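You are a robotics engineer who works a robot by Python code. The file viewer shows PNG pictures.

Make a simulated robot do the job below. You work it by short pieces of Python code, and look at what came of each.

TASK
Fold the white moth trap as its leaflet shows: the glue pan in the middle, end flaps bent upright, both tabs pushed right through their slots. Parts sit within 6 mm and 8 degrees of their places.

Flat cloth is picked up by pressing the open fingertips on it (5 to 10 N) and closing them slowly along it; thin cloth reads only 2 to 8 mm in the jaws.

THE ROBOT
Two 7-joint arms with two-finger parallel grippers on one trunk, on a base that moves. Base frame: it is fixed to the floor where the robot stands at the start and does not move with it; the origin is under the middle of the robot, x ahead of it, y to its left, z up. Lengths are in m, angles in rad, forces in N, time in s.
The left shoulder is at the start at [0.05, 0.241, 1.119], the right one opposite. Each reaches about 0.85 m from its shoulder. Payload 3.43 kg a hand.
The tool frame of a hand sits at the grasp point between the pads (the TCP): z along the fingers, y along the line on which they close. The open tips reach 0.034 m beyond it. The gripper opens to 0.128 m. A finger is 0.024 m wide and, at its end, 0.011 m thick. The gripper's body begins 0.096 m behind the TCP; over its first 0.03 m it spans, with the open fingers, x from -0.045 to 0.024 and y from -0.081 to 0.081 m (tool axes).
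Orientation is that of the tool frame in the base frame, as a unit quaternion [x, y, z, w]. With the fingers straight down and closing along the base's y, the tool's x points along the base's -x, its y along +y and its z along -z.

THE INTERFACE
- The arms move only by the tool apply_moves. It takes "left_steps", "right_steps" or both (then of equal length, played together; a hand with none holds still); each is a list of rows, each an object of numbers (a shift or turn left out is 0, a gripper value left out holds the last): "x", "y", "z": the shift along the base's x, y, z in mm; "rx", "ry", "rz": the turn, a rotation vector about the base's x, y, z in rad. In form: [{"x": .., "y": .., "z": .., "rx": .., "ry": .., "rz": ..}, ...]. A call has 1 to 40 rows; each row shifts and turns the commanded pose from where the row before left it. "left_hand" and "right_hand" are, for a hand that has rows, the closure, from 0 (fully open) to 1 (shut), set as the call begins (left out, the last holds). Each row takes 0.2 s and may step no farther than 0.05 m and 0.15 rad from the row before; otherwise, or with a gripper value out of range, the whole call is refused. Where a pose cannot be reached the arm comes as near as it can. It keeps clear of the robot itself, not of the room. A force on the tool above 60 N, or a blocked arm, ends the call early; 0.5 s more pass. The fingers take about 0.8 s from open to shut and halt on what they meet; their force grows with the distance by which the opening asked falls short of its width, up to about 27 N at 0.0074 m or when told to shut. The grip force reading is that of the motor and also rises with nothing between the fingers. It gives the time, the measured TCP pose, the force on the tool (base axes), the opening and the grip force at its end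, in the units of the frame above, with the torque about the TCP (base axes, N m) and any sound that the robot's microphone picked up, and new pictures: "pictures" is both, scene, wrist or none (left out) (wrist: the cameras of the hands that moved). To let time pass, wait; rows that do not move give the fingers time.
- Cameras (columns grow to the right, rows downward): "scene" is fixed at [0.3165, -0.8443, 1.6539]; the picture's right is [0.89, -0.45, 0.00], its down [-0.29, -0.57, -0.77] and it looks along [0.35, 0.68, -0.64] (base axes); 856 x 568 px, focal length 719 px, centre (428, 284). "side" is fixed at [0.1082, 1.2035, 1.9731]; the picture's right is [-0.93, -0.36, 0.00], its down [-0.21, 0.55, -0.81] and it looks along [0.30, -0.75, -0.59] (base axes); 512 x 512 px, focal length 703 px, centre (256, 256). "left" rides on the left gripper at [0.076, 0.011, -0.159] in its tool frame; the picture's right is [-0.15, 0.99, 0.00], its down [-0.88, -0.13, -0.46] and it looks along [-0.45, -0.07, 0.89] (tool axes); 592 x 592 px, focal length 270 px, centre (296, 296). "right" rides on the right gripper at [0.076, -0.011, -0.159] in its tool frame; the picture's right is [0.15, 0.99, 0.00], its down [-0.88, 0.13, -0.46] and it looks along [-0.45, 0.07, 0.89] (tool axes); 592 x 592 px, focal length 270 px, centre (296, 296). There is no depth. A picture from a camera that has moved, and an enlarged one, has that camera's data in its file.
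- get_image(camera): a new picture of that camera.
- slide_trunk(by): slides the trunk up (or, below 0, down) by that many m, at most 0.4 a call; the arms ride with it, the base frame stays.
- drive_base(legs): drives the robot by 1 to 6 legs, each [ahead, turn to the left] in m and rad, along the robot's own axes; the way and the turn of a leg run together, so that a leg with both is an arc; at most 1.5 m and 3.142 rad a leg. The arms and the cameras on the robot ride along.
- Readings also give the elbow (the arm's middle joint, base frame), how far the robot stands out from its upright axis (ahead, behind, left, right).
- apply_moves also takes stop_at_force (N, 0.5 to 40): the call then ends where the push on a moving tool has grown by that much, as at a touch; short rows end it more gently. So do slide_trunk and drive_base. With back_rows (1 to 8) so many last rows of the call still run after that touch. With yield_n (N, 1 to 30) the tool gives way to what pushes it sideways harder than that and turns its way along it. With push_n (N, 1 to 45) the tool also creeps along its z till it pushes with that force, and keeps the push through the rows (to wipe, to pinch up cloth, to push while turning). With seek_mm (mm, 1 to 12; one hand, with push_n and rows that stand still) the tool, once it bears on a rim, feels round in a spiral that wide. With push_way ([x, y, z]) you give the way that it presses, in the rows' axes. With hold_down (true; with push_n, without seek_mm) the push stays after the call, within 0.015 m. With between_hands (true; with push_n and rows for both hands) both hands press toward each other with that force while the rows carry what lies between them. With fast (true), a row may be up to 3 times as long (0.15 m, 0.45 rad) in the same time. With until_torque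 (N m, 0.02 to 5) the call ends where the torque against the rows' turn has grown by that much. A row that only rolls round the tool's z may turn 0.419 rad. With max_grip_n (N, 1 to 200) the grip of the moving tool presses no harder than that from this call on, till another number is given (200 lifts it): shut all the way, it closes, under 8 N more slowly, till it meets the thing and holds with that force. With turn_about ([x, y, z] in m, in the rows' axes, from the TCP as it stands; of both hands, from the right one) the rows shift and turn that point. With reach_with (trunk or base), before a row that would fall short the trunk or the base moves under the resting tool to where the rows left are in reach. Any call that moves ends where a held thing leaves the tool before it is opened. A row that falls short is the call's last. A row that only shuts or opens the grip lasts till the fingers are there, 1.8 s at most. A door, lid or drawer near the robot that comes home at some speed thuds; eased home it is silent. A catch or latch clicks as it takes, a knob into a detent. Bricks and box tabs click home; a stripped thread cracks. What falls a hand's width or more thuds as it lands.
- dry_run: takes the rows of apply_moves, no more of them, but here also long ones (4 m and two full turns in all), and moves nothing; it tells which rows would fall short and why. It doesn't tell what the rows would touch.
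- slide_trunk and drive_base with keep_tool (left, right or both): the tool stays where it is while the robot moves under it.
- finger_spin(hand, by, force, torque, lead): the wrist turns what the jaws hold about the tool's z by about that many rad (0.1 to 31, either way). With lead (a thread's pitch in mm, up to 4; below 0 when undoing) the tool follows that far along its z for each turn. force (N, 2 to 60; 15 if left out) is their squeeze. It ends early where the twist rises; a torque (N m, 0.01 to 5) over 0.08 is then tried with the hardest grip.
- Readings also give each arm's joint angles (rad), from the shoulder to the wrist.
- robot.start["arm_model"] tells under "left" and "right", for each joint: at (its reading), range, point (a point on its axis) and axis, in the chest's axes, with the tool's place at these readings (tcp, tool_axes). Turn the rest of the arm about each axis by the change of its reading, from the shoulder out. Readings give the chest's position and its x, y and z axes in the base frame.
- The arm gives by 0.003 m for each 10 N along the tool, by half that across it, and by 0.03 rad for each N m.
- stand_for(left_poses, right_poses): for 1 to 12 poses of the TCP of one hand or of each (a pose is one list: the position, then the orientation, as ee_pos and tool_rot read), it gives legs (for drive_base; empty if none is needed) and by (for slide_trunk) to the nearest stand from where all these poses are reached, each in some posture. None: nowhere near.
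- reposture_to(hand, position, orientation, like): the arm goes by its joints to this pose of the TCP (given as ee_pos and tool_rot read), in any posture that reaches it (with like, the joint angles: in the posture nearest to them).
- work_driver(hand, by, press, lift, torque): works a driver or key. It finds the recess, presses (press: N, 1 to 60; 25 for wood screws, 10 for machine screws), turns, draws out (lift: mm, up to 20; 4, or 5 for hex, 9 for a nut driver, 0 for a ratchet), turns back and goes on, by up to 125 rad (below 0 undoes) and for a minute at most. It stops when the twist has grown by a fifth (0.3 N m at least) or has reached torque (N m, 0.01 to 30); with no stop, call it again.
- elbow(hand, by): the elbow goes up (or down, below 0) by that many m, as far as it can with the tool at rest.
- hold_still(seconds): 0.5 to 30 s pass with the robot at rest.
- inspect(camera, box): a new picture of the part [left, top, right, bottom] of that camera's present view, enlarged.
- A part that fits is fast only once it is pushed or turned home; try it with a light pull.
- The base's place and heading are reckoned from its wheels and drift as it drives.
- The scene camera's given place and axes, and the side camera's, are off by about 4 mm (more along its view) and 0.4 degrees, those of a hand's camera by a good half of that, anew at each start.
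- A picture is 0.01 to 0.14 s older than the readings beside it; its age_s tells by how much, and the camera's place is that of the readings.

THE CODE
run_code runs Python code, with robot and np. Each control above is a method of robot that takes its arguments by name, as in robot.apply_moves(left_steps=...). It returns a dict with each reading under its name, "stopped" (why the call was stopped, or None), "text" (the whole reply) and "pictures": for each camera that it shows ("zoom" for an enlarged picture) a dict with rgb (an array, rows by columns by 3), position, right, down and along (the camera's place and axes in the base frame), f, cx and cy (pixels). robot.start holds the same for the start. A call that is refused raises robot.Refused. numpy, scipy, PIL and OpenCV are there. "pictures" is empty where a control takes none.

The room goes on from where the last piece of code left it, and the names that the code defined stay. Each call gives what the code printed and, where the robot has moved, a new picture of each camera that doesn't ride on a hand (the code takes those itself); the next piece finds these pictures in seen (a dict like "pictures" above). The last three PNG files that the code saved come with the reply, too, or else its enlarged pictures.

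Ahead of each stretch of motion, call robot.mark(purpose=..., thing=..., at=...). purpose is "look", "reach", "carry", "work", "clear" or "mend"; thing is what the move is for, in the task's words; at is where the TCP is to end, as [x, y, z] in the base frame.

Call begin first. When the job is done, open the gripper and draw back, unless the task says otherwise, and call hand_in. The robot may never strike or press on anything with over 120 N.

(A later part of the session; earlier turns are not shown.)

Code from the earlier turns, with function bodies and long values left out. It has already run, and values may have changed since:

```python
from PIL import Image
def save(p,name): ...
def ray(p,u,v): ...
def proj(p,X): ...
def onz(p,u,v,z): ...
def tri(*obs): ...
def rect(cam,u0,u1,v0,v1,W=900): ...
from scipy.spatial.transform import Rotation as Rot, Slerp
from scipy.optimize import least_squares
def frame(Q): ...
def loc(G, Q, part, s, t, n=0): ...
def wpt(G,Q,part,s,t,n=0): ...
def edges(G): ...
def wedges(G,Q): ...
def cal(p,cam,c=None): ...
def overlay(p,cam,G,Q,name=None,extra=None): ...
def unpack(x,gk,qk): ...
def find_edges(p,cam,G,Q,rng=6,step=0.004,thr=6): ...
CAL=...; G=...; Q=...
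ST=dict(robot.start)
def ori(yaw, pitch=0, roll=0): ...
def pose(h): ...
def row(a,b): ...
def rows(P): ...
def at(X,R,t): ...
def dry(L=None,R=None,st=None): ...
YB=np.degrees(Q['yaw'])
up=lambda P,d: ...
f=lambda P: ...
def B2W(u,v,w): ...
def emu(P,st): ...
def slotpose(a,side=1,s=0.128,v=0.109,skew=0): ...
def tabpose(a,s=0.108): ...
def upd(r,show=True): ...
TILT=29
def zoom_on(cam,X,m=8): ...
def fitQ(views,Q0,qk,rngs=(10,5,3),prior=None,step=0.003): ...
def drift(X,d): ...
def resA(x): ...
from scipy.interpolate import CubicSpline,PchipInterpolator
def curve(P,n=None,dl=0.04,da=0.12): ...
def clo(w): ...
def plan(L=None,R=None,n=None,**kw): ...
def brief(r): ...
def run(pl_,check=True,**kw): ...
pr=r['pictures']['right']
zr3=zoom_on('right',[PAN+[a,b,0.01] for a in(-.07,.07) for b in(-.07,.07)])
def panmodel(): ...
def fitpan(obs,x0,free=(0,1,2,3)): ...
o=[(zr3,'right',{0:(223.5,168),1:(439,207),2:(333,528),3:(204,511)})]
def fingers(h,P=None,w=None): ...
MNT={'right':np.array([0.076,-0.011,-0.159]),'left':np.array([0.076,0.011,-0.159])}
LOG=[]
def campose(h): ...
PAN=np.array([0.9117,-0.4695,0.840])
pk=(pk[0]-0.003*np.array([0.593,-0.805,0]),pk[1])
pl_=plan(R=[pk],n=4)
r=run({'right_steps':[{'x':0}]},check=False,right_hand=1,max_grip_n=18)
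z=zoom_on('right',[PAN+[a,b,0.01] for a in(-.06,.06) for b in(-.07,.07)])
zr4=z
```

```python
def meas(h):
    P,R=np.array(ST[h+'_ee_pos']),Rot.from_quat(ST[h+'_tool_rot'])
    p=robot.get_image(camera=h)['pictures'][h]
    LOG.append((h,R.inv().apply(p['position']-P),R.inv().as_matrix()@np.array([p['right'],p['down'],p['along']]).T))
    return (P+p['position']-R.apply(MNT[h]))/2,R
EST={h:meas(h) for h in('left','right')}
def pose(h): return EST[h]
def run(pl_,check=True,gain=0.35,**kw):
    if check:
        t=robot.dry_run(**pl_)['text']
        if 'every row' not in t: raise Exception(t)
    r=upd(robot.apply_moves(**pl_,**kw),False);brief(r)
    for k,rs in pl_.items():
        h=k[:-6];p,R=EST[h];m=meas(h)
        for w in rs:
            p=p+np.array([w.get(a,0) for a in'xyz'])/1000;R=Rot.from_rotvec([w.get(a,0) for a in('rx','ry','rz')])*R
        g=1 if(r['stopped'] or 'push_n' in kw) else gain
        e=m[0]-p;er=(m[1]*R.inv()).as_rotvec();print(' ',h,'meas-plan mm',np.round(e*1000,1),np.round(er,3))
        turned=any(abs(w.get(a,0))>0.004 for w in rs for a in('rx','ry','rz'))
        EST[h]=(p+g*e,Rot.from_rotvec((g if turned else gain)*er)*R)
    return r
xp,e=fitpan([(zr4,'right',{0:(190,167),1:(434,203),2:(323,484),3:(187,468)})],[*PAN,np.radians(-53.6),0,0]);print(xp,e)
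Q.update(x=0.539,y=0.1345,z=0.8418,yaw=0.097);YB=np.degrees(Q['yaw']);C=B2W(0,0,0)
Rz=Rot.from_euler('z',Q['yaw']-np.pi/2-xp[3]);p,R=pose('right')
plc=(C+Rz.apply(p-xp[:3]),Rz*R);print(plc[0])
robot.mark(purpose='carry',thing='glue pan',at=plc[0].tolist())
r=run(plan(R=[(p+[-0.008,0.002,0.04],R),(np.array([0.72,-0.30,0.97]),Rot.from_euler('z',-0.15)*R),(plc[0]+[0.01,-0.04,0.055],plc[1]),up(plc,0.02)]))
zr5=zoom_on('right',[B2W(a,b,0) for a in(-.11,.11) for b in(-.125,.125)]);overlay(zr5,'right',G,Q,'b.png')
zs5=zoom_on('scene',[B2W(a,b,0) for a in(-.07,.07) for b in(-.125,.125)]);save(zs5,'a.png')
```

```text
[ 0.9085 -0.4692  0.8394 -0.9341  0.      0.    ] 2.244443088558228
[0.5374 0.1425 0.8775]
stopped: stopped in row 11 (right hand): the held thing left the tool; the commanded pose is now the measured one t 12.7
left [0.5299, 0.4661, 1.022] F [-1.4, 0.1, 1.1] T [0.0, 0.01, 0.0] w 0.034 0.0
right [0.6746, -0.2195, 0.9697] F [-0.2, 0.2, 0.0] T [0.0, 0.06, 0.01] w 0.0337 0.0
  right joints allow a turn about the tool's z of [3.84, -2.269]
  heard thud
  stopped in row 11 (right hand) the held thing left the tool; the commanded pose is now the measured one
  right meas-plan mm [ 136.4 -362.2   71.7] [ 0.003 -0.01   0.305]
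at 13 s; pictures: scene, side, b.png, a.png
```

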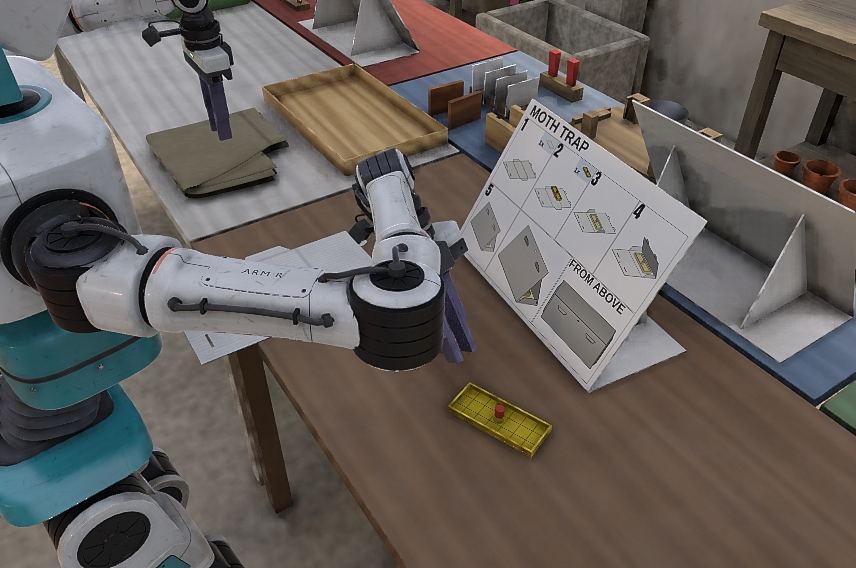

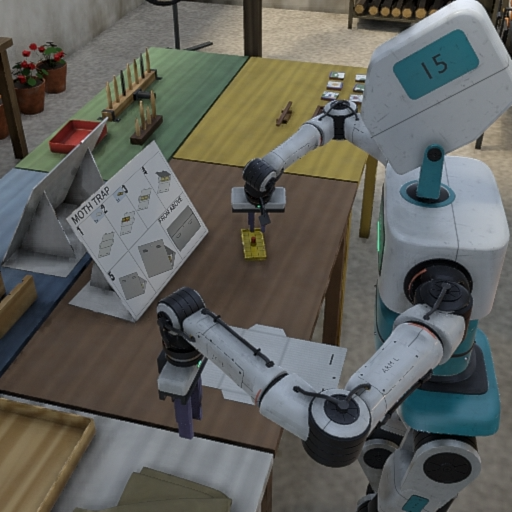

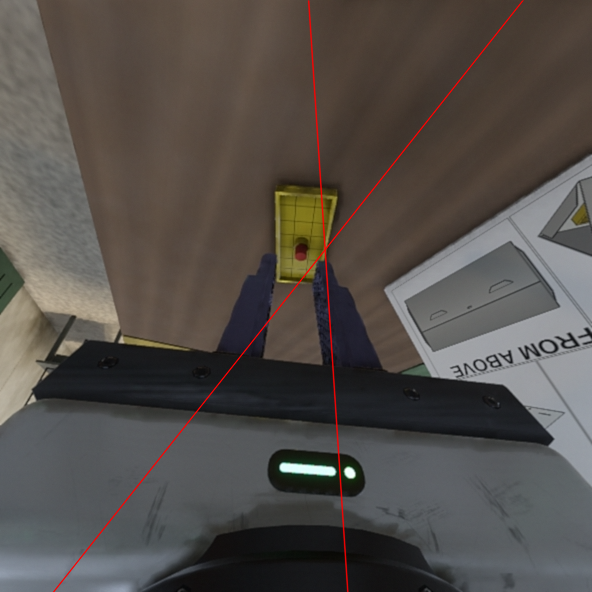

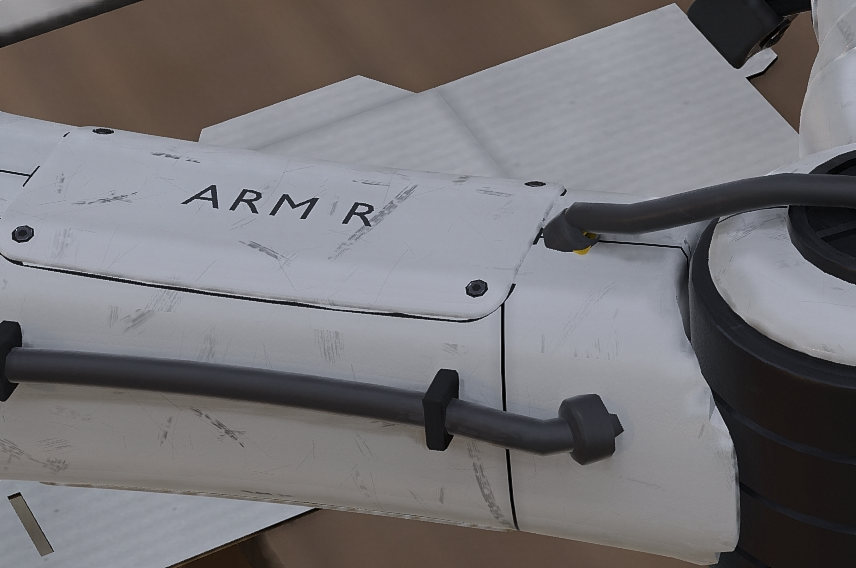

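```python
zs6=robot.inspect(camera='scene',box=[430,370,570,470])['pictures']['zoom'];save(zs6,'a.png')
zr6=robot.inspect(camera='right',box=[240,175,365,300])['pictures']['zoom'];save(zr6,'b.png')
print(r['text'])
```

```text
time_s: 12.7
left_ee_pos: [0.5299, 0.4661, 1.022]
left_tool_rot: [-0.048, 0.999, 0.002, 0.0]
left_wrist_force: [-1.4, 0.1, 1.1]
left_ft_torque: [0.0, 0.01, 0.0]
left_grip_width: 0.034
left_grasp_force: 0.0
left_joint angles: [1.56, 1.086, -1.41, 1.724, 1.588, -1.723, 0.492]
left_elbow: [0.251, 0.5614, 1.212]
right_ee_pos: [0.6746, -0.2195, 0.9697]
right_tool_rot: [0.538, 0.805, -0.135, 0.211]
right_wrist_force: [-0.2, 0.2, 0.0]
right_ft_torque: [0.0, 0.06, 0.01]
right_grip_width: 0.0337
right_grasp_force: 0.0
right_joint angles: [1.58, 0.962, -1.696, 1.976, -1.953, 1.84, -0.733]
right_elbow: [0.5165, -0.3898, 1.2079]
right joints allow a turn about the tool's z of: [3.84, -2.269]
trunk travel left (down, up): [-0.382, 0.019]
robot x, y, heading: [0.1638, 0.0188, 0.244]
stands out: [0.509, 0.28, 0.571, 0.548]
chest position: [0.1647, 0.0198, 1.21]
chest axes: [[0.9708, 0.2399, 0.0001], [-0.2399, 0.9708, 0.0003], [0.0, -0.0004, 1.0]]
heard: thud
stopped in row 11 (right hand): the held thing left the tool; the commanded pose is now the measured one
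at 14 s; pictures: a.png, b.png
```

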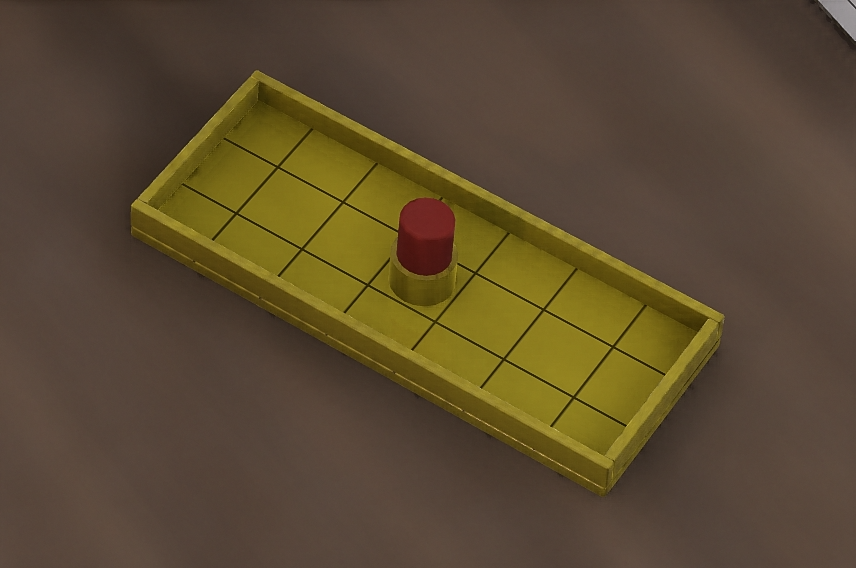

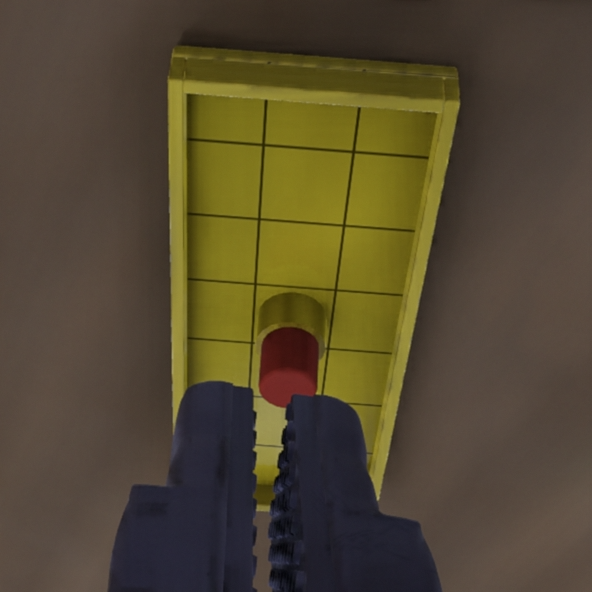

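```python
def panmodel(): return np.array([[-.07,-.0285,.012],[-.07,.0285,.012],[.07,.0285,.012],[.07,-.0285,.012],[0,0,0.028]])
xs,e=fitpan([(zs6,'scene',{0:(131,204),1:(256,70),2:(724,316),3:(608,467),4:(428,219)})],[0.7,-0.27,0.8387,-1.1,0,0],(0,1,3));print(xs,e)
xr,e=fitpan([(zr6,'right',{0:(168,78),1:(460,101),4:(289,386)})],[0.7,-0.27,0.8395,-1.1,0,0],(0,1,3));print(xr,e)
print([onz(cal(zs6,'scene'),u,v,0.8507) for u,v in[(131,204),(256,70),(724,316),(608,467)]])
PAN=np.array([(xs[0]+0.003+xr[0])/2,(xs[1]+0.002+xr[1])/2,0.8395]);yp=np.degrees(xs[3])
pk=at(PAN+[0,0,0.0007],ori(yp),[0,0,0.034]);plc=at(C+[0,0,0.0007],ori(YB-90),[0,0,0.034])
dry(R=[up(pk,0.04),pk,up(pk,0.025),up(plc,0.02),plc]);print(pk[0],pose('right')[0])
```

```text
[ 0.7092 -0.291   0.8387 -1.1008  0.      0.    ] 1.4649186718365854
[ 0.7126 -0.288   0.8395 -1.098   0.      0.    ] 4.43609262129263
[array([ 0.6519, -0.2416,  0.8507]), array([ 0.703 , -0.2158,  0.8507]), array([ 0.7664, -0.3405,  0.8507]), array([ 0.7155, -0.3661,  0.8507])]
every row is in reach
[ 0.7124 -0.2885  0.8742] [ 0.6738 -0.2197  0.9693]
at 14 s; pictures: scene, side
```

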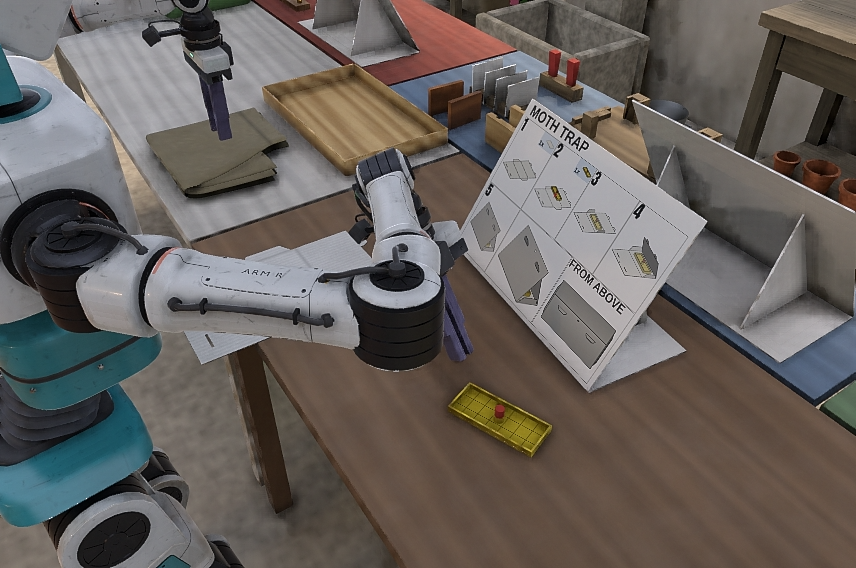

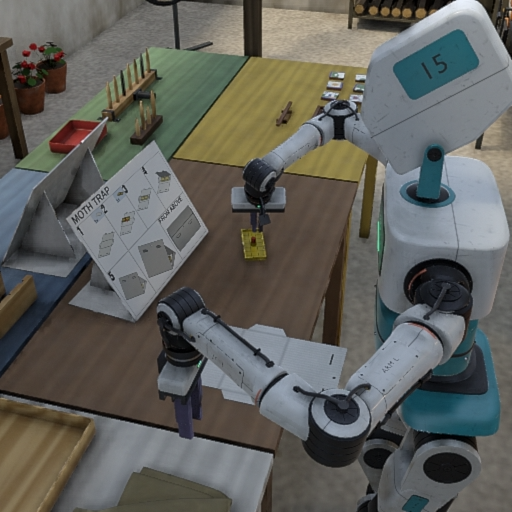

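```python
robot.mark(purpose='mend',thing='glue pan',at=pk[0].tolist())
r=run(plan(R=[up(pk,0.045),up(pk,0.006)],n=9),right_hand=clo(0.084))
r=run({'right_steps':[{'z':-1.5}]*6},check=False,stop_at_force=2)
print(pose('right')[0],pose('right')[1].apply([0,0,1]))
zr7=zoom_on('right',[PAN+[a,b,0.01] for a in(-.06,.06) for b in(-.07,.07)]);save(zr7,'b.png')
save(robot.inspect(camera='scene',box=[430,370,570,470])['pictures']['zoom'],'a.png')
```

```text
stopped: None t 15.9
left [0.53, 0.4665, 1.0219] F [-0.1, 0.1, 0.0] T [-0.02, 0.0, 0.0] w 0.034 0.0
right [0.7115, -0.2884, 0.8813] F [0.1, -0.3, -0.1] T [-0.01, -0.04, 0.02] w 0.0843 0.1
  right joints allow a turn about the tool's z of [4.363, -1.571]
  right meas-plan mm [-0.4  0.4  0.6] [-0.001  0.003  0.004]
stopped: stopped in row 6 (right hand): the force on the tool changed by as much as was asked; the commanded pose now lies on the row's line, as far along as the tool got t 17.8
left [0.5298, 0.4666, 1.0219] F [-0.5, 0.5, -0.4] T [0.0, -0.04, 0.01] w 0.034 0.0
right [0.7124, -0.2863, 0.8742] F [0.2, 0.0, 0.9] T [0.02, 0.01, 0.03] w 0.0843 0.1
  right joints allow a turn about the tool's z of [4.363, -1.571]
  stopped in row 6 (right hand) the force on the tool changed by as much as was asked; the commanded pose now lies on the row's line, as far along as the tool got
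  right meas-plan mm [0.  1.1 3. ] [-0.001  0.     0.003]
[ 0.7123 -0.2873  0.8744] [-0.001  -0.0007 -1.    ]
at 18 s; pictures: scene, side, b.png, a.png
```

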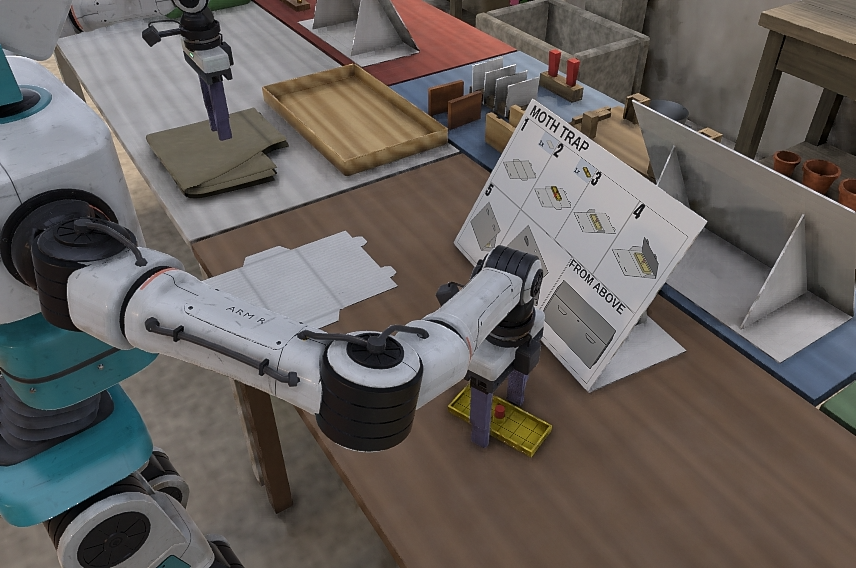

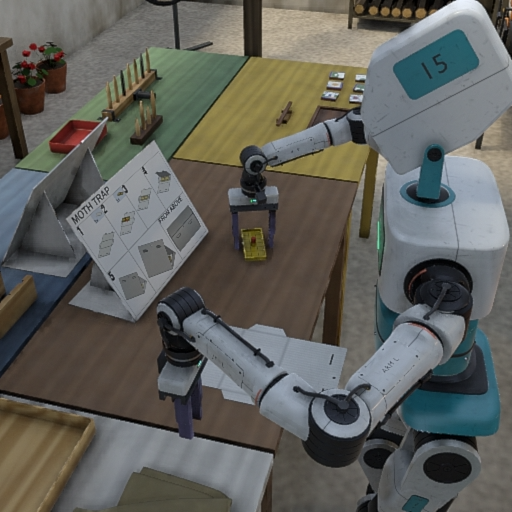

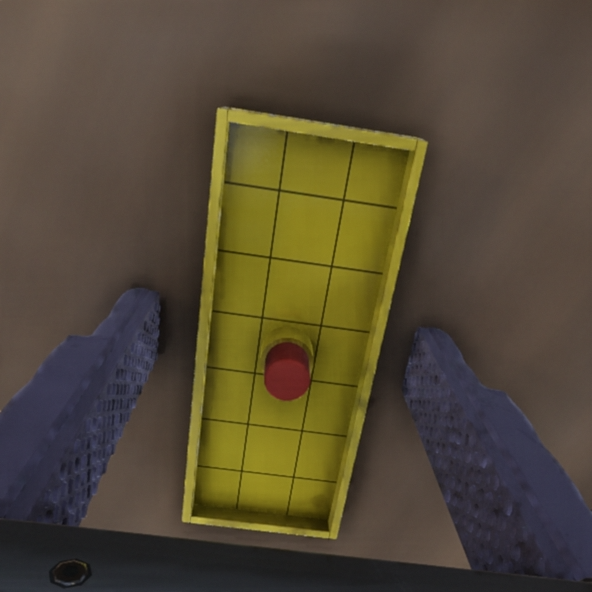

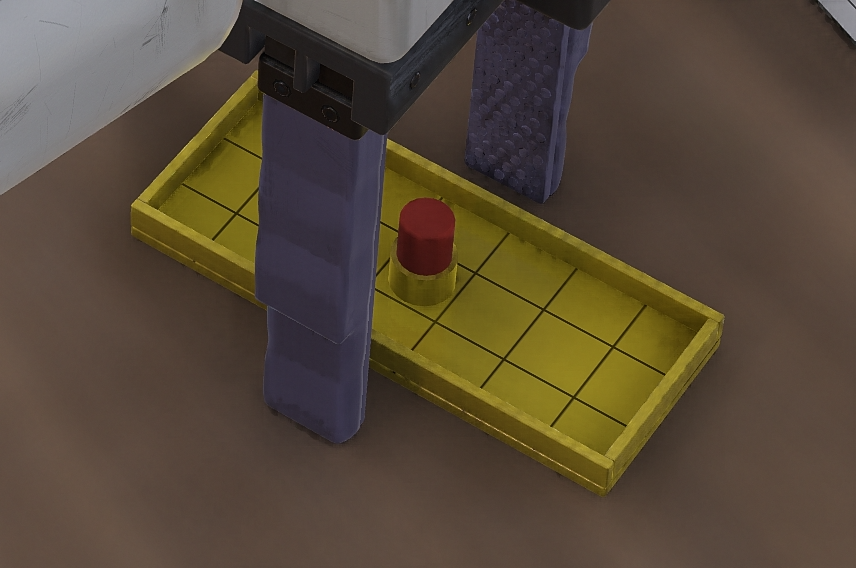

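```python
ZT=0.8403
r=run({'right_steps':[{'x':0}]},check=False,right_hand=1,max_grip_n=12)
BX=[200,130,400,330]
g0=robot.inspect(camera='right',box=BX)['pictures']['zoom']
p,R=pose('right');PK=(p.copy(),R)
robot.mark(purpose='carry',thing='glue pan',at=plc[0].tolist())
r=run(plan(R=[(p+[-0.003,0.008,0.016],R),(p+[-0.04,0.10,0.02],ori(yp-6))],n=8))
g1=robot.inspect(camera='right',box=BX)['pictures']['zoom']
Image.fromarray(np.hstack([g0['rgb'],g1['rgb']])).save('a.png')
```

```text
stopped: None t 19.8
left [0.5299, 0.4665, 1.0219] F [0.0, -0.3, -0.1] T [0.01, -0.01, 0.01] w 0.034 0.0
right [0.7122, -0.2863, 0.8742] F [0.3, 0.6, -0.3] T [-0.01, -0.03, 0.0] w 0.0577 10.3
  left_mean force [-0.27, 0.35, 0.19]
  right_mean force [0.15, -0.13, 0.23]
  right joints allow a turn about the tool's z of [4.363, -1.571]
  right meas-plan mm [-0.2  0.   0.1] [-0.001  0.     0.002]
stopped: None t 21.7
left [0.53, 0.4665, 1.0219] F [-0.1, 0.6, -0.2] T [-0.01, 0.0, 0.0] w 0.034 0.1
right [0.6721, -0.1874, 0.8966] F [-1.1, -0.1, -0.5] T [-0.01, 0.02, 0.01] w 0.0577 10.4
  right joints allow a turn about the tool's z of [3.84, -1.92]
  right meas-plan mm [0.2 0.2 1.9] [-0.007 -0.003 -0.003]
at 22 s; pictures: scene, side, a.png
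```

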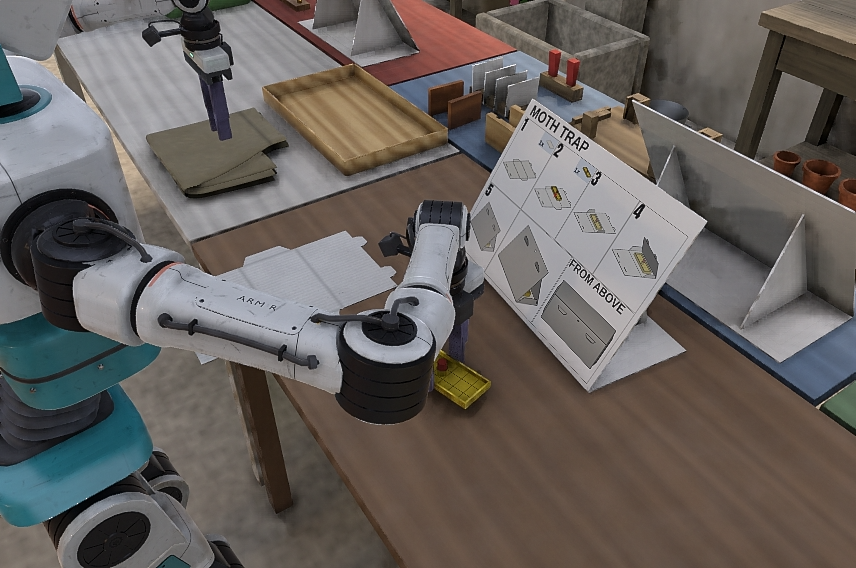

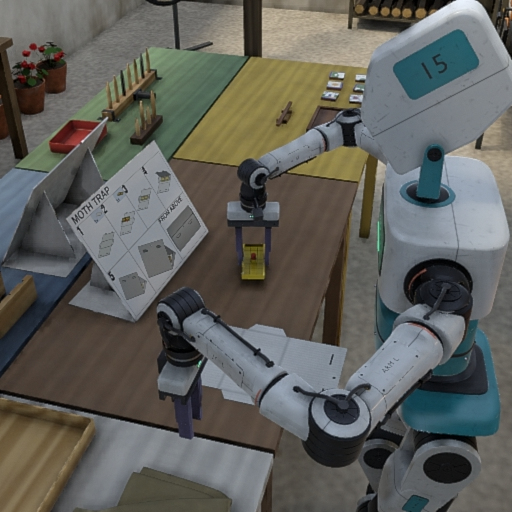

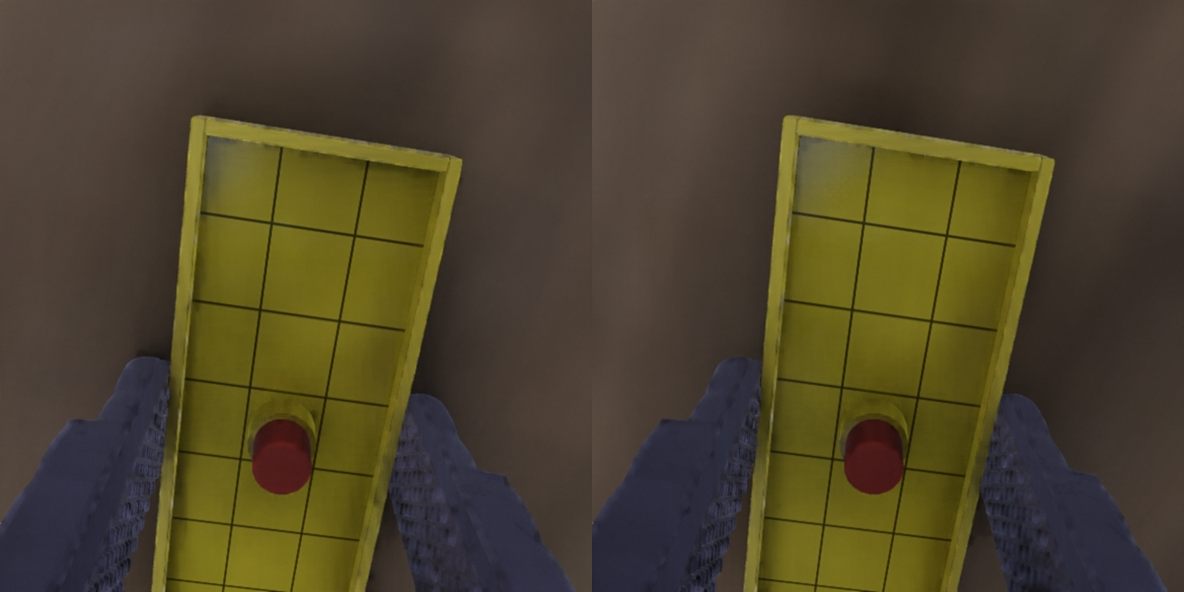

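```python
Q['z']=ZT+0.002;C=B2W(0,0,0);plc=at(C,ori(YB-90),[0,0,0.034])
r=run(plan(R=[(plc[0]+[0.02,-0.055,0.018],ori(YB-88)),up(plc,0.009)],dl=0.033))
zr8=zoom_on('right',[B2W(a,b,0) for a in(-.19,.19) for b in(-.125,.125)]);
q,o,e=fitQ([(zr8,'right')],Q,['x','y','z','yaw','rx','ry']);print({k:round(v,4) for k,v in q.items()},e)
overlay(zr8,'right',G,q,'a.png')
zr9=zoom_on('right',[B2W(a,b,0.02) for a in(-.04,.04) for b in(-.075,.075)]);save(zr9,'b.png')
```

```text
stopped: None t 24.7
left [0.53, 0.4664, 1.0219] F [0.6, 0.1, 0.6] T [0.01, -0.02, 0.0] w 0.034 0.0
right [0.5395, 0.135, 0.8836] F [0.2, -0.3, -0.4] T [0.01, 0.03, 0.04] w 0.0577 11.0
  right joints allow a turn about the tool's z of [3.142, -2.967]
  right meas-plan mm [ 0.1 -0.9 -1.8] [-0.001 -0.001  0.002]
{'x': np.float64(0.5389), 'y': np.float64(0.1335), 'z': np.float64(0.8404), 'yaw': np.float64(0.0979), 'rx': np.float64(-0.0018), 'ry': np.float64(0.0018), 'a_s': 0, 'a_t': 0, 'a_l': 0, 'a_r': 0} 0.0971745489122168
at 25 s; pictures: scene, side, a.png, b.png
```

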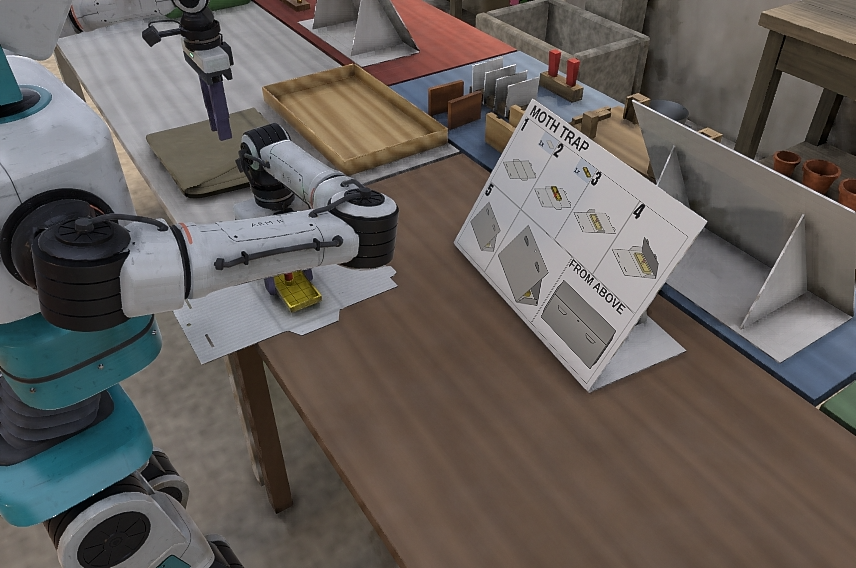

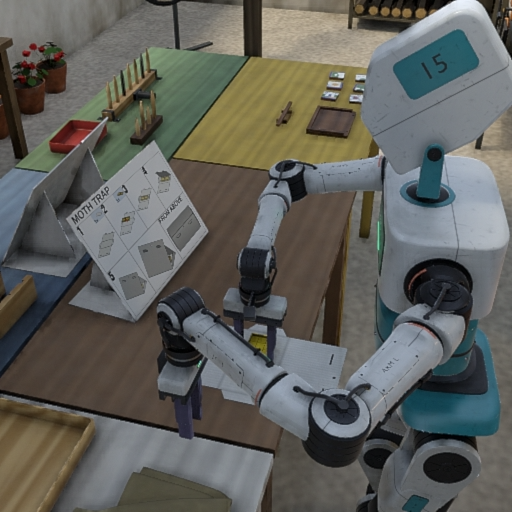

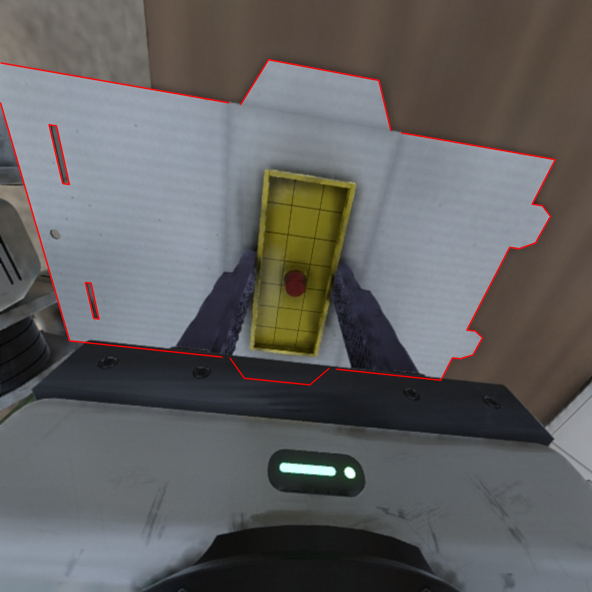

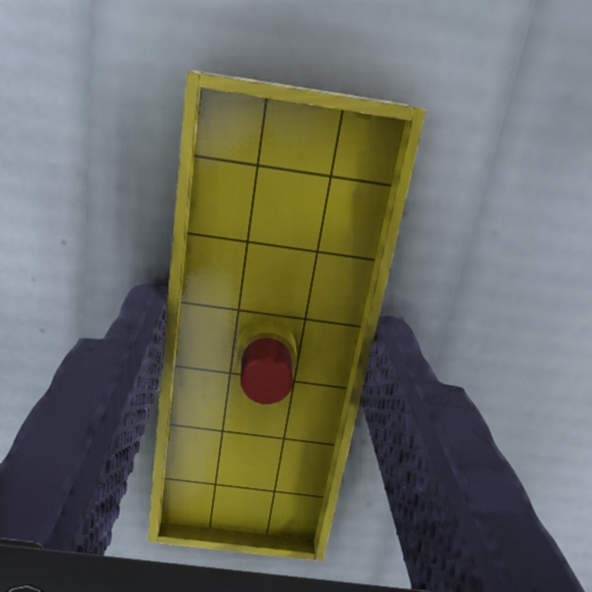

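```python
xp,e=fitpan([(zr9,'right',{0:(187.5,72),1:(425.5,110),2:(323.5,560),3:(149,542)})],[*C,np.radians(YB-90),0,0]);print(xp,e)
Rq,pq=frame(q);print(Rq.T@(xp[:3]-pq),xp[3]+np.pi/2-q['yaw'])
for h in('left','right'):
    a=np.array([l[1] for l in LOG if l[0]==h]);print(h,a.mean(0),a.std(0),len(a))
```

```text
[ 0.5399  0.1309  0.8474 -1.4714  0.      0.    ] 1.1884799347302533
[ 0.0007 -0.0028  0.007 ] 0.0015245245931567036
left [ 0.0767  0.0135 -0.1607] [0.     0.0001 0.    ] 2
right [ 0.0754 -0.0118 -0.1585] [0.0011 0.0011 0.0006] 10
at 25 s; pictures: none, as the robot has not moved
```

```python
Q.update(x=0.5389,y=0.134,yaw=0.0977);YB=np.degrees(Q['yaw']);C=B2W(0,0,0)
def brow(u=0,v=0,w=0,ru=0,rv=0,rw=0):
    Rb,_=frame(Q);d=Rb@[u,v,w];a=Rb@[ru,rv,rw]
    return dict(x=float(d[0]),y=float(d[1]),z=float(d[2]),rx=float(a[0]),ry=float(a[1]),rz=float(a[2]))
r=run({'right_steps':[brow(-0.4,1.5,-2),brow(-0.3,1.3,-2)]+[brow(w=-1.5)]*5},check=False,stop_at_force=2)
print(pose('right')[0]);ZC_R=pose('right')[0][2]
robot.mark(purpose='clear',thing='glue pan',at=(pose('right')[0]+[0,0,0.038]).tolist())
r=run({'right_steps':[brow()]*3+[brow(w=5),brow(w=11),brow(w=12),brow(v=-3,w=10)]},check=False,right_hand=clo(0.074),max_grip_n=200)
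zr8=zoom_on('right',[B2W(a,b,0) for a in(-.19,.19) for b in(-.125,.125)]);
q,o,e=fitQ([(zr8,'right')],Q,['x','y','z','yaw','rx','ry']);print({k:round(v,4) for k,v in q.items()},e)
def panedges(q,du=0,dv=0):
    M=[wpt(G,q,'b',a+du,b+dv,0.012) for a,b in[(-.0285,.07),(.0285,.07),(.0285,-.07),(-.0285,-.07),(-.0285,.07)]]
    return [np.array([a,b]) for a,b in zip(M[:-1],M[1:])]
zr9=zoom_on('right',[B2W(a,b,0.0) for a in(-.05,.05) for b in(-.125,.125)]);overlay(zr9,'right',G,q,'a.png',panedges(q));
```

```text
stopped: stopped in row 7 (right hand): the force on the tool changed by as much as was asked; the commanded pose now lies on the row's line, as far along as the tool got t 26.5
left [0.5299, 0.4665, 1.0219] F [0.3, 0.5, -1.0] T [-0.04, -0.03, 0.0] w 0.034 0.0
right [0.5383, 0.1371, 0.8767] F [-0.4, 0.5, 0.0] T [0.0, 0.0, -0.03] w 0.0577 10.5
  right joints allow a turn about the tool's z of [3.142, -2.967]
  stopped in row 7 (right hand) the force on the tool changed by as much as was asked; the commanded pose now lies on the row's line, as far along as the tool got
  right meas-plan mm [-0.2  0.4  3.4] [-0.001 -0.001 -0.009]
[0.5379 0.1373 0.8766]
stopped: None t 28.8
left [0.5299, 0.4666, 1.0219] F [0.4, -0.1, -0.3] T [0.01, -0.06, -0.04] w 0.034 0.1
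right [0.5385, 0.1332, 0.9142] F [-0.5, 0.8, 0.4] T [-0.02, -0.02, 0.02] w 0.0738 0.1
  right joints allow a turn about the tool's z of [2.967, -2.967]
  right meas-plan mm [-0.3 -1.1 -0.3] [ 0.002 -0.    -0.006]
{'x': np.float64(0.5384), 'y': np.float64(0.1352), 'z': np.float64(0.8401), 'yaw': np.float64(0.0972), 'rx': np.float64(-0.0002), 'ry': np.float64(0.0018), 'a_s': 0, 'a_t': 0, 'a_l': 0, 'a_r': 0} 0.007902778999817932
at 29 s; pictures: scene, side, a.png
```

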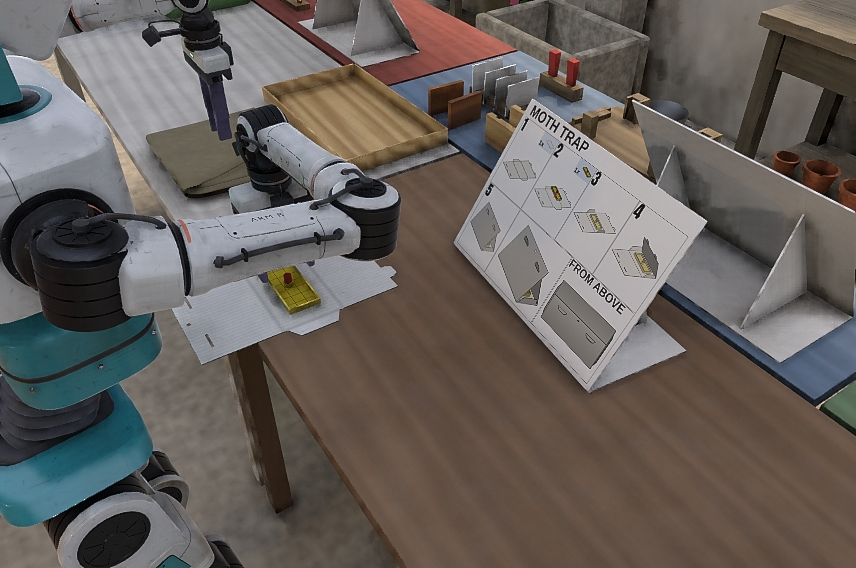

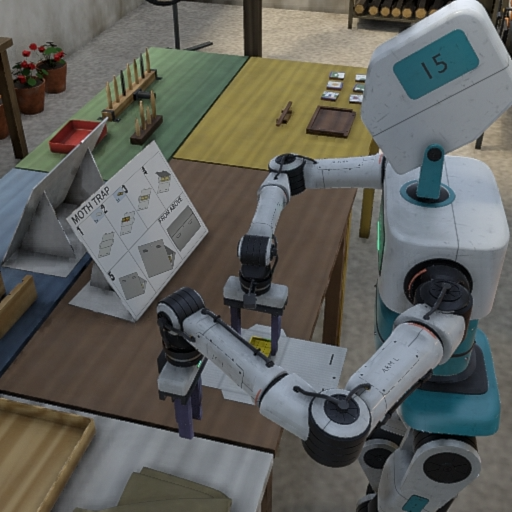

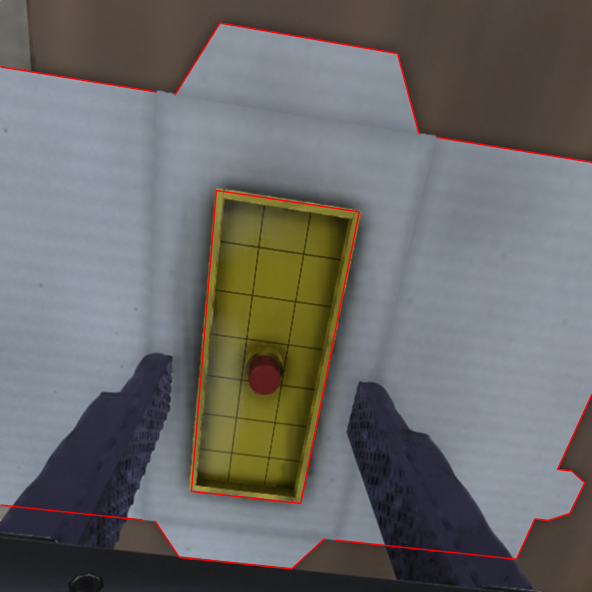

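```python
CAL['right']=CAL['right']+np.array([0,0.00106,-0.00205,0,0,0])
Q.update(x=0.5387,y=0.1344,yaw=0.0975,z=0.8424);YB=np.degrees(Q['yaw']);C=B2W(0,0,0)
Rh=at(B2W(0,-0.127,0),ori(YB),[0,-0.017,0.034]);Lf=at(B2W(0,0.128,-0.0014),ori(YB,0,-4),[0,0.017,0.034])
robot.mark(purpose='reach',thing='end flaps',at=Lf[0].tolist())
r=run(plan(L=[(Lf[0]+[0,0.04,0.04],Lf[1]),up(Lf,0.009)],R=[(Rh[0]+[0,0.015,0.032],ori(YB-15)),up(Rh,0.007)],da=0.13),right_hand=clo(0.034))
def look(h,qk=['x','y','z','yaw','rx','ry'],Q0=None,rngs=(10,5,3)):
    z=zoom_on(h,[B2W(a,b,0) for a in(-.19,.19) for b in(-.125,.125)])
    q,o,e=fitQ([(z,h)],Q0 or Q,qk,rngs);print(h,{k:round(float(v),4) for k,v in q.items()},round(e,2),len(o[0]));return z,q
def tipin(h,q,t):
    Rq,pq=frame(q);p,R=meas(h);return 1000*Rq.T@(p+R.apply(t)-pq)
zl,ql=look('left');zr,qr=look('right')
print(tipin('left',ql,[0,.017,.034]),tipin('right',qr,[0,-.017,.034]))
a=zoom_on('left',[B2W(a,b,0.0) for a in(-.05,.05) for b in(.06,.15)]);b=zoom_on('right',[B2W(a,b,0.0) for a in(-.05,.05) for b in(-.06,-.15)])
Image.fromarray(np.hstack([overlay(a,'left',G,ql,None,fingers('left',meas('left'))),overlay(b,'right',G,qr,None,fingers('right',meas('right')))])).save('a.png')
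```

```text
stopped: None t 32.2
left [0.5286, 0.2484, 0.8831] F [-0.8, 0.1, 0.4] T [-0.01, 0.0, 0.0] w 0.034 0.1
right [0.5514, 0.0233, 0.8826] F [-0.2, 0.2, 1.1] T [0.0, 0.01, 0.01] w 0.0336 0.0
  left joints allow a turn about the tool's z of [4.014, -1.92]
  right joints allow a turn about the tool's z of [4.712, -1.396]
  left meas-plan mm [ 0.2  1.9 -1.9] [-0.004 -0.001  0.003]
  right meas-plan mm [ 1.4 -2.3 -0.3] [0.002 0.004 0.003]
left {'x': 0.5381, 'y': 0.1365, 'z': 0.8401, 'yaw': 0.0984, 'rx': -0.0006, 'ry': -0.0006, 'a_s': 0.0, 'a_t': 0.0, 'a_l': 0.0, 'a_r': 0.0} 0.05 130
right {'x': 0.5383, 'y': 0.1352, 'z': 0.8431, 'yaw': 0.0971, 'rx': -0.002, 'ry': -0.0008, 'a_s': 0.0, 'a_t': 0.0, 'a_l': 0.0, 'a_r': 0.0} 0.02 104
[  0.825  127.5594   7.9925] [   1.4594 -130.1913    5.6327]
at 32 s; pictures: scene, side, a.png
```

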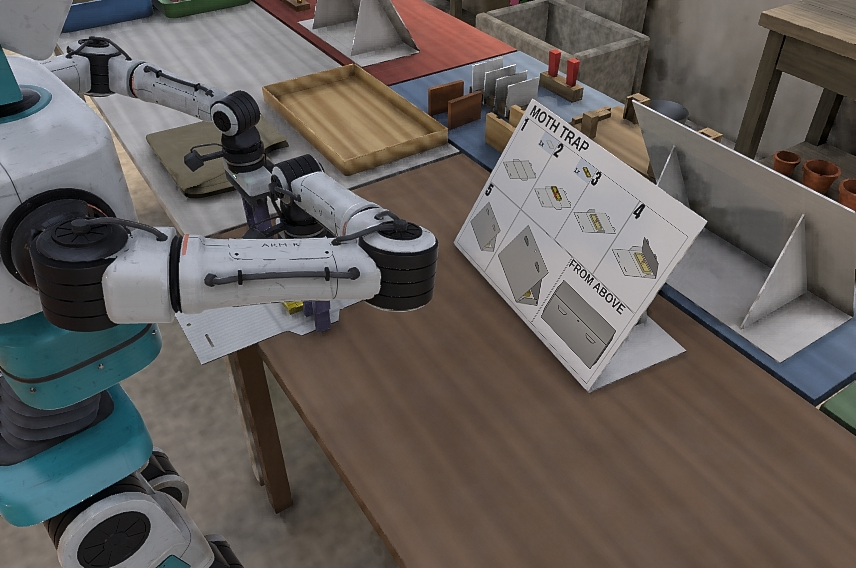

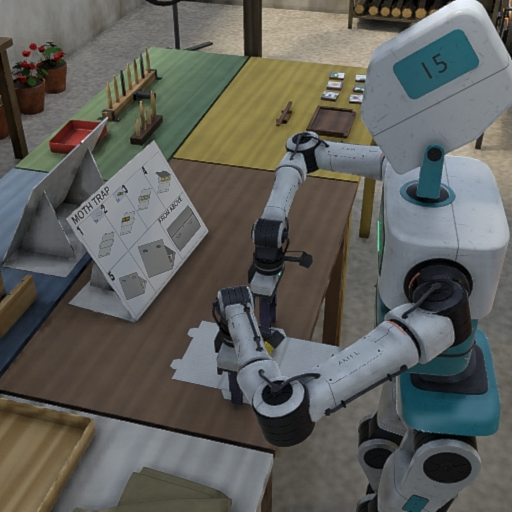

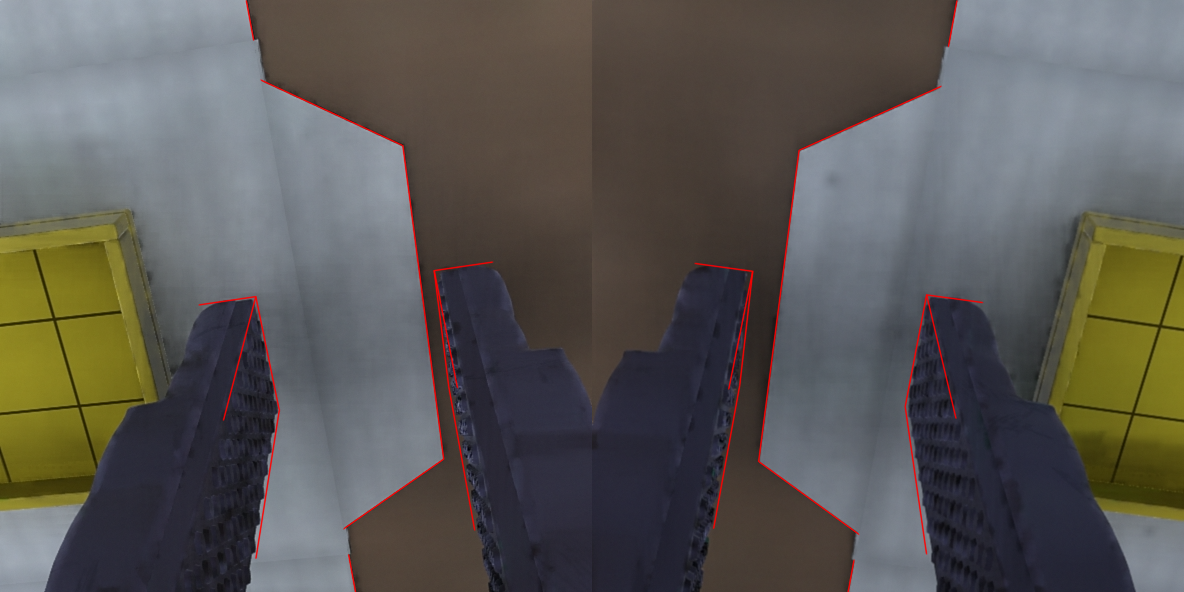

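```python
CAL['left']=CAL['left']+np.array([0,0.0007,-0.0013,0,0,0])
robot.mark(purpose='work',thing='moth trap, held down',at=Rh[0].tolist())
r=run({'right_steps':[brow(v=1,w=-2.5),brow(v=1,w=-2.5),brow(),brow(),brow()]},check=False,push_n=14,hold_down=True)
robot.mark(purpose='reach',thing='left end flap',at=(Lf[0]-[0,0.004,0]).tolist())
r=run({'left_steps':[brow(w=-2.5)]*2+[brow(w=-1)]*8},check=False,stop_at_force=2)
zl,ql=look('left');print(tipin('left',ql,[0,.017,.034]))
r=run({'left_steps':[brow(v=-1)]*7},check=False,stop_at_force=3.5)
zl,ql=look('left');print(tipin('left',ql,[0,.017,.034]))
a=zoom_on('left',[B2W(a,b,0.0) for a in(-.05,.05) for b in(.06,.15)]);save(a,'a.png')
```

```text
stopped: None t 33.4
left [0.5287, 0.2477, 0.8844] F [0.0, -0.6, -0.1] T [-0.01, -0.05, 0.0] w 0.034 0.1
right [0.5499, 0.0243, 0.875] F [-2.3, -5.6, 14.3] T [0.12, 0.08, 0.01] w 0.0326 0.1
  left_mean force [0.07, 0.01, -0.16]
  right_mean force [-1.5, -5.53, 17.5]
  right_still pressing with 14
  right joints allow a turn about the tool's z of [4.712, -1.396]
  right meas-plan mm [-0.1 -2.  -2.9] [ 0.005  0.003 -0.   ]
stopped: stopped in row 8 (left hand): the force on the tool changed by as much as was asked; the commanded pose now lies on the row's line, as far along as the tool got t 35.5
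left [0.5277, 0.2476, 0.8756] F [-0.7, -0.9, 1.5] T [0.06, 0.02, 0.02] w 0.034 0.1
right [0.5501, 0.0247, 0.8751] F [-1.5, -3.8, 12.3] T [0.13, 0.06, 0.02] w 0.0329 0.0
  right_still pressing with 14
  left joints allow a turn about the tool's z of [4.014, -1.92]
  stopped in row 8 (left hand) the force on the tool changed by as much as was asked; the commanded pose now lies on the row's line, as far along as the tool got
  left meas-plan mm [-0.6 -0.4  4.8] [-0.003 -0.     0.002]
left {'x': 0.5386, 'y': 0.1359, 'z': 0.8431, 'yaw': 0.0994, 'rx': 0.0001, 'ry': 0.001, 'a_s': 0.0, 'a_t': 0.0, 'a_l': 0.0, 'a_r': 0.0} 0.06 116
[ -0.3783 126.6262  -2.0059]
stopped: stopped in row 5 (left hand): the force on the tool changed by as much as was asked; the commanded pose now lies on the row's line, as far along as the tool got t 37.0
left [0.5287, 0.2439, 0.8767] F [-0.2, 1.8, 0.3] T [0.1, 0.05, -0.02] w 0.0345 1.0
right [0.5502, 0.0248, 0.875] F [-1.5, -5.2, 14.6] T [0.16, 0.07, 0.07] w 0.0329 0.0
  right_still pressing with 14
  left joints allow a turn about the tool's z of [4.014, -1.92]
  stopped in row 5 (left hand) the force on the tool changed by as much as was asked; the commanded pose now lies on the row's line, as far along as the tool got
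  left meas-plan mm [0.3 3.6 0.7] [ 0.006 -0.004 -0.001]
left {'x': 0.5384, 'y': 0.1356, 'z': 0.8432, 'yaw': 0.0984, 'rx': -0.0001, 'ry': 0.0005, 'a_s': 0.0, 'a_t': 0.0, 'a_l': 0.0, 'a_r': 0.0} 0.01 117
[  0.5341 123.7435  -1.3569]
at 37 s; pictures: scene, side, a.png
```

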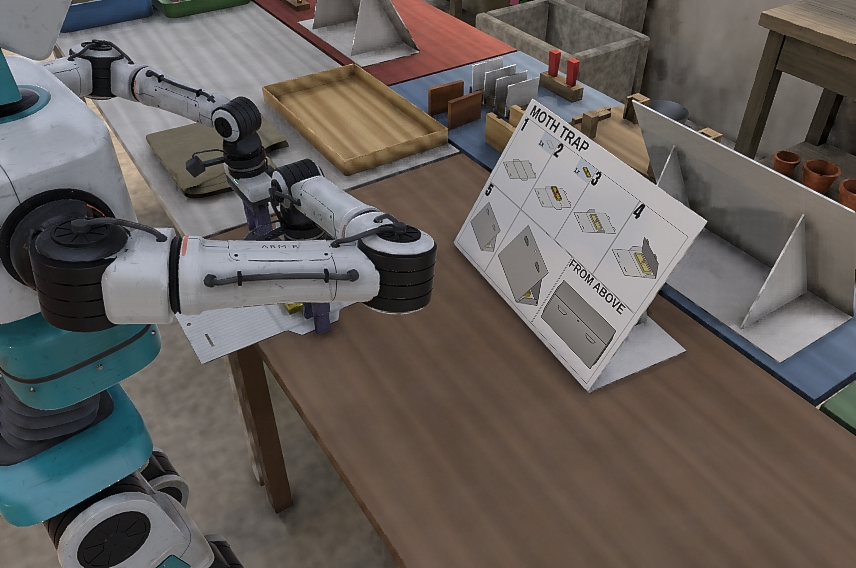

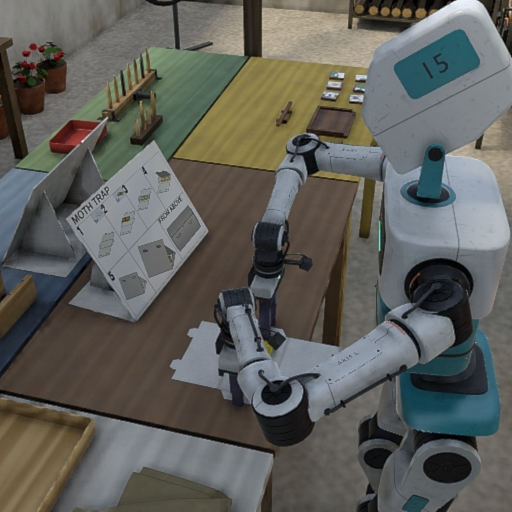

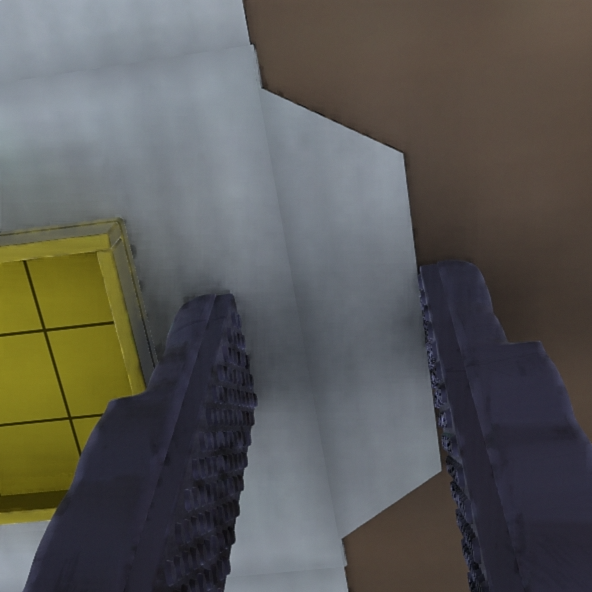

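```python
def arc(a0,a1,n,Rr,sg,axis='v',extra=0):
    a=np.radians(np.linspace(a0,a1,n+1));out=[]
    for i in range(n):
        out.append(brow(**{axis:sg*(Rr*(np.cos(a[i+1])-np.cos(a[i]))-extra/n)},w=Rr*(np.sin(a[i+1])-np.sin(a[i]))))
    return out
robot.mark(purpose='work',thing='left end flap',at=B2W(0,0.078,0.05).tolist())
r=run({'left_steps':[brow(v=-1.6),brow(v=-0.2,w=0.3)]+arc(0,30,6,24,1,extra=0.8)},check=False)
zl,ql=look('left');print(tipin('left',ql,[0,.017,.034]))
a=zoom_on('left',[B2W(a,b,0.0) for a in(-.05,.05) for b in(.06,.15)]);save(a,'a.png')
```

```text
stopped: None t 39.6
left [0.5284, 0.2393, 0.8878] F [0.0, -0.2, 0.4] T [0.0, -0.02, 0.0] w 0.0342 0.1
right [0.5503, 0.0247, 0.8748] F [-1.6, -3.3, 14.0] T [0.16, 0.05, 0.02] w 0.0328 0.1
  right_still pressing with 14
  left joints allow a turn about the tool's z of [4.014, -1.92]
  left meas-plan mm [-0.8  0.8 -1.5] [-0.002  0.001  0.001]
left {'x': 0.5383, 'y': 0.1346, 'z': 0.8427, 'yaw': 0.1, 'rx': 0.0012, 'ry': 0.0002, 'a_s': 0.0, 'a_t': 0.0, 'a_l': 0.0, 'a_r': 0.0} 0.02 142
[  0.0512 119.5363   9.7545]
at 40 s; pictures: scene, side, a.png
```

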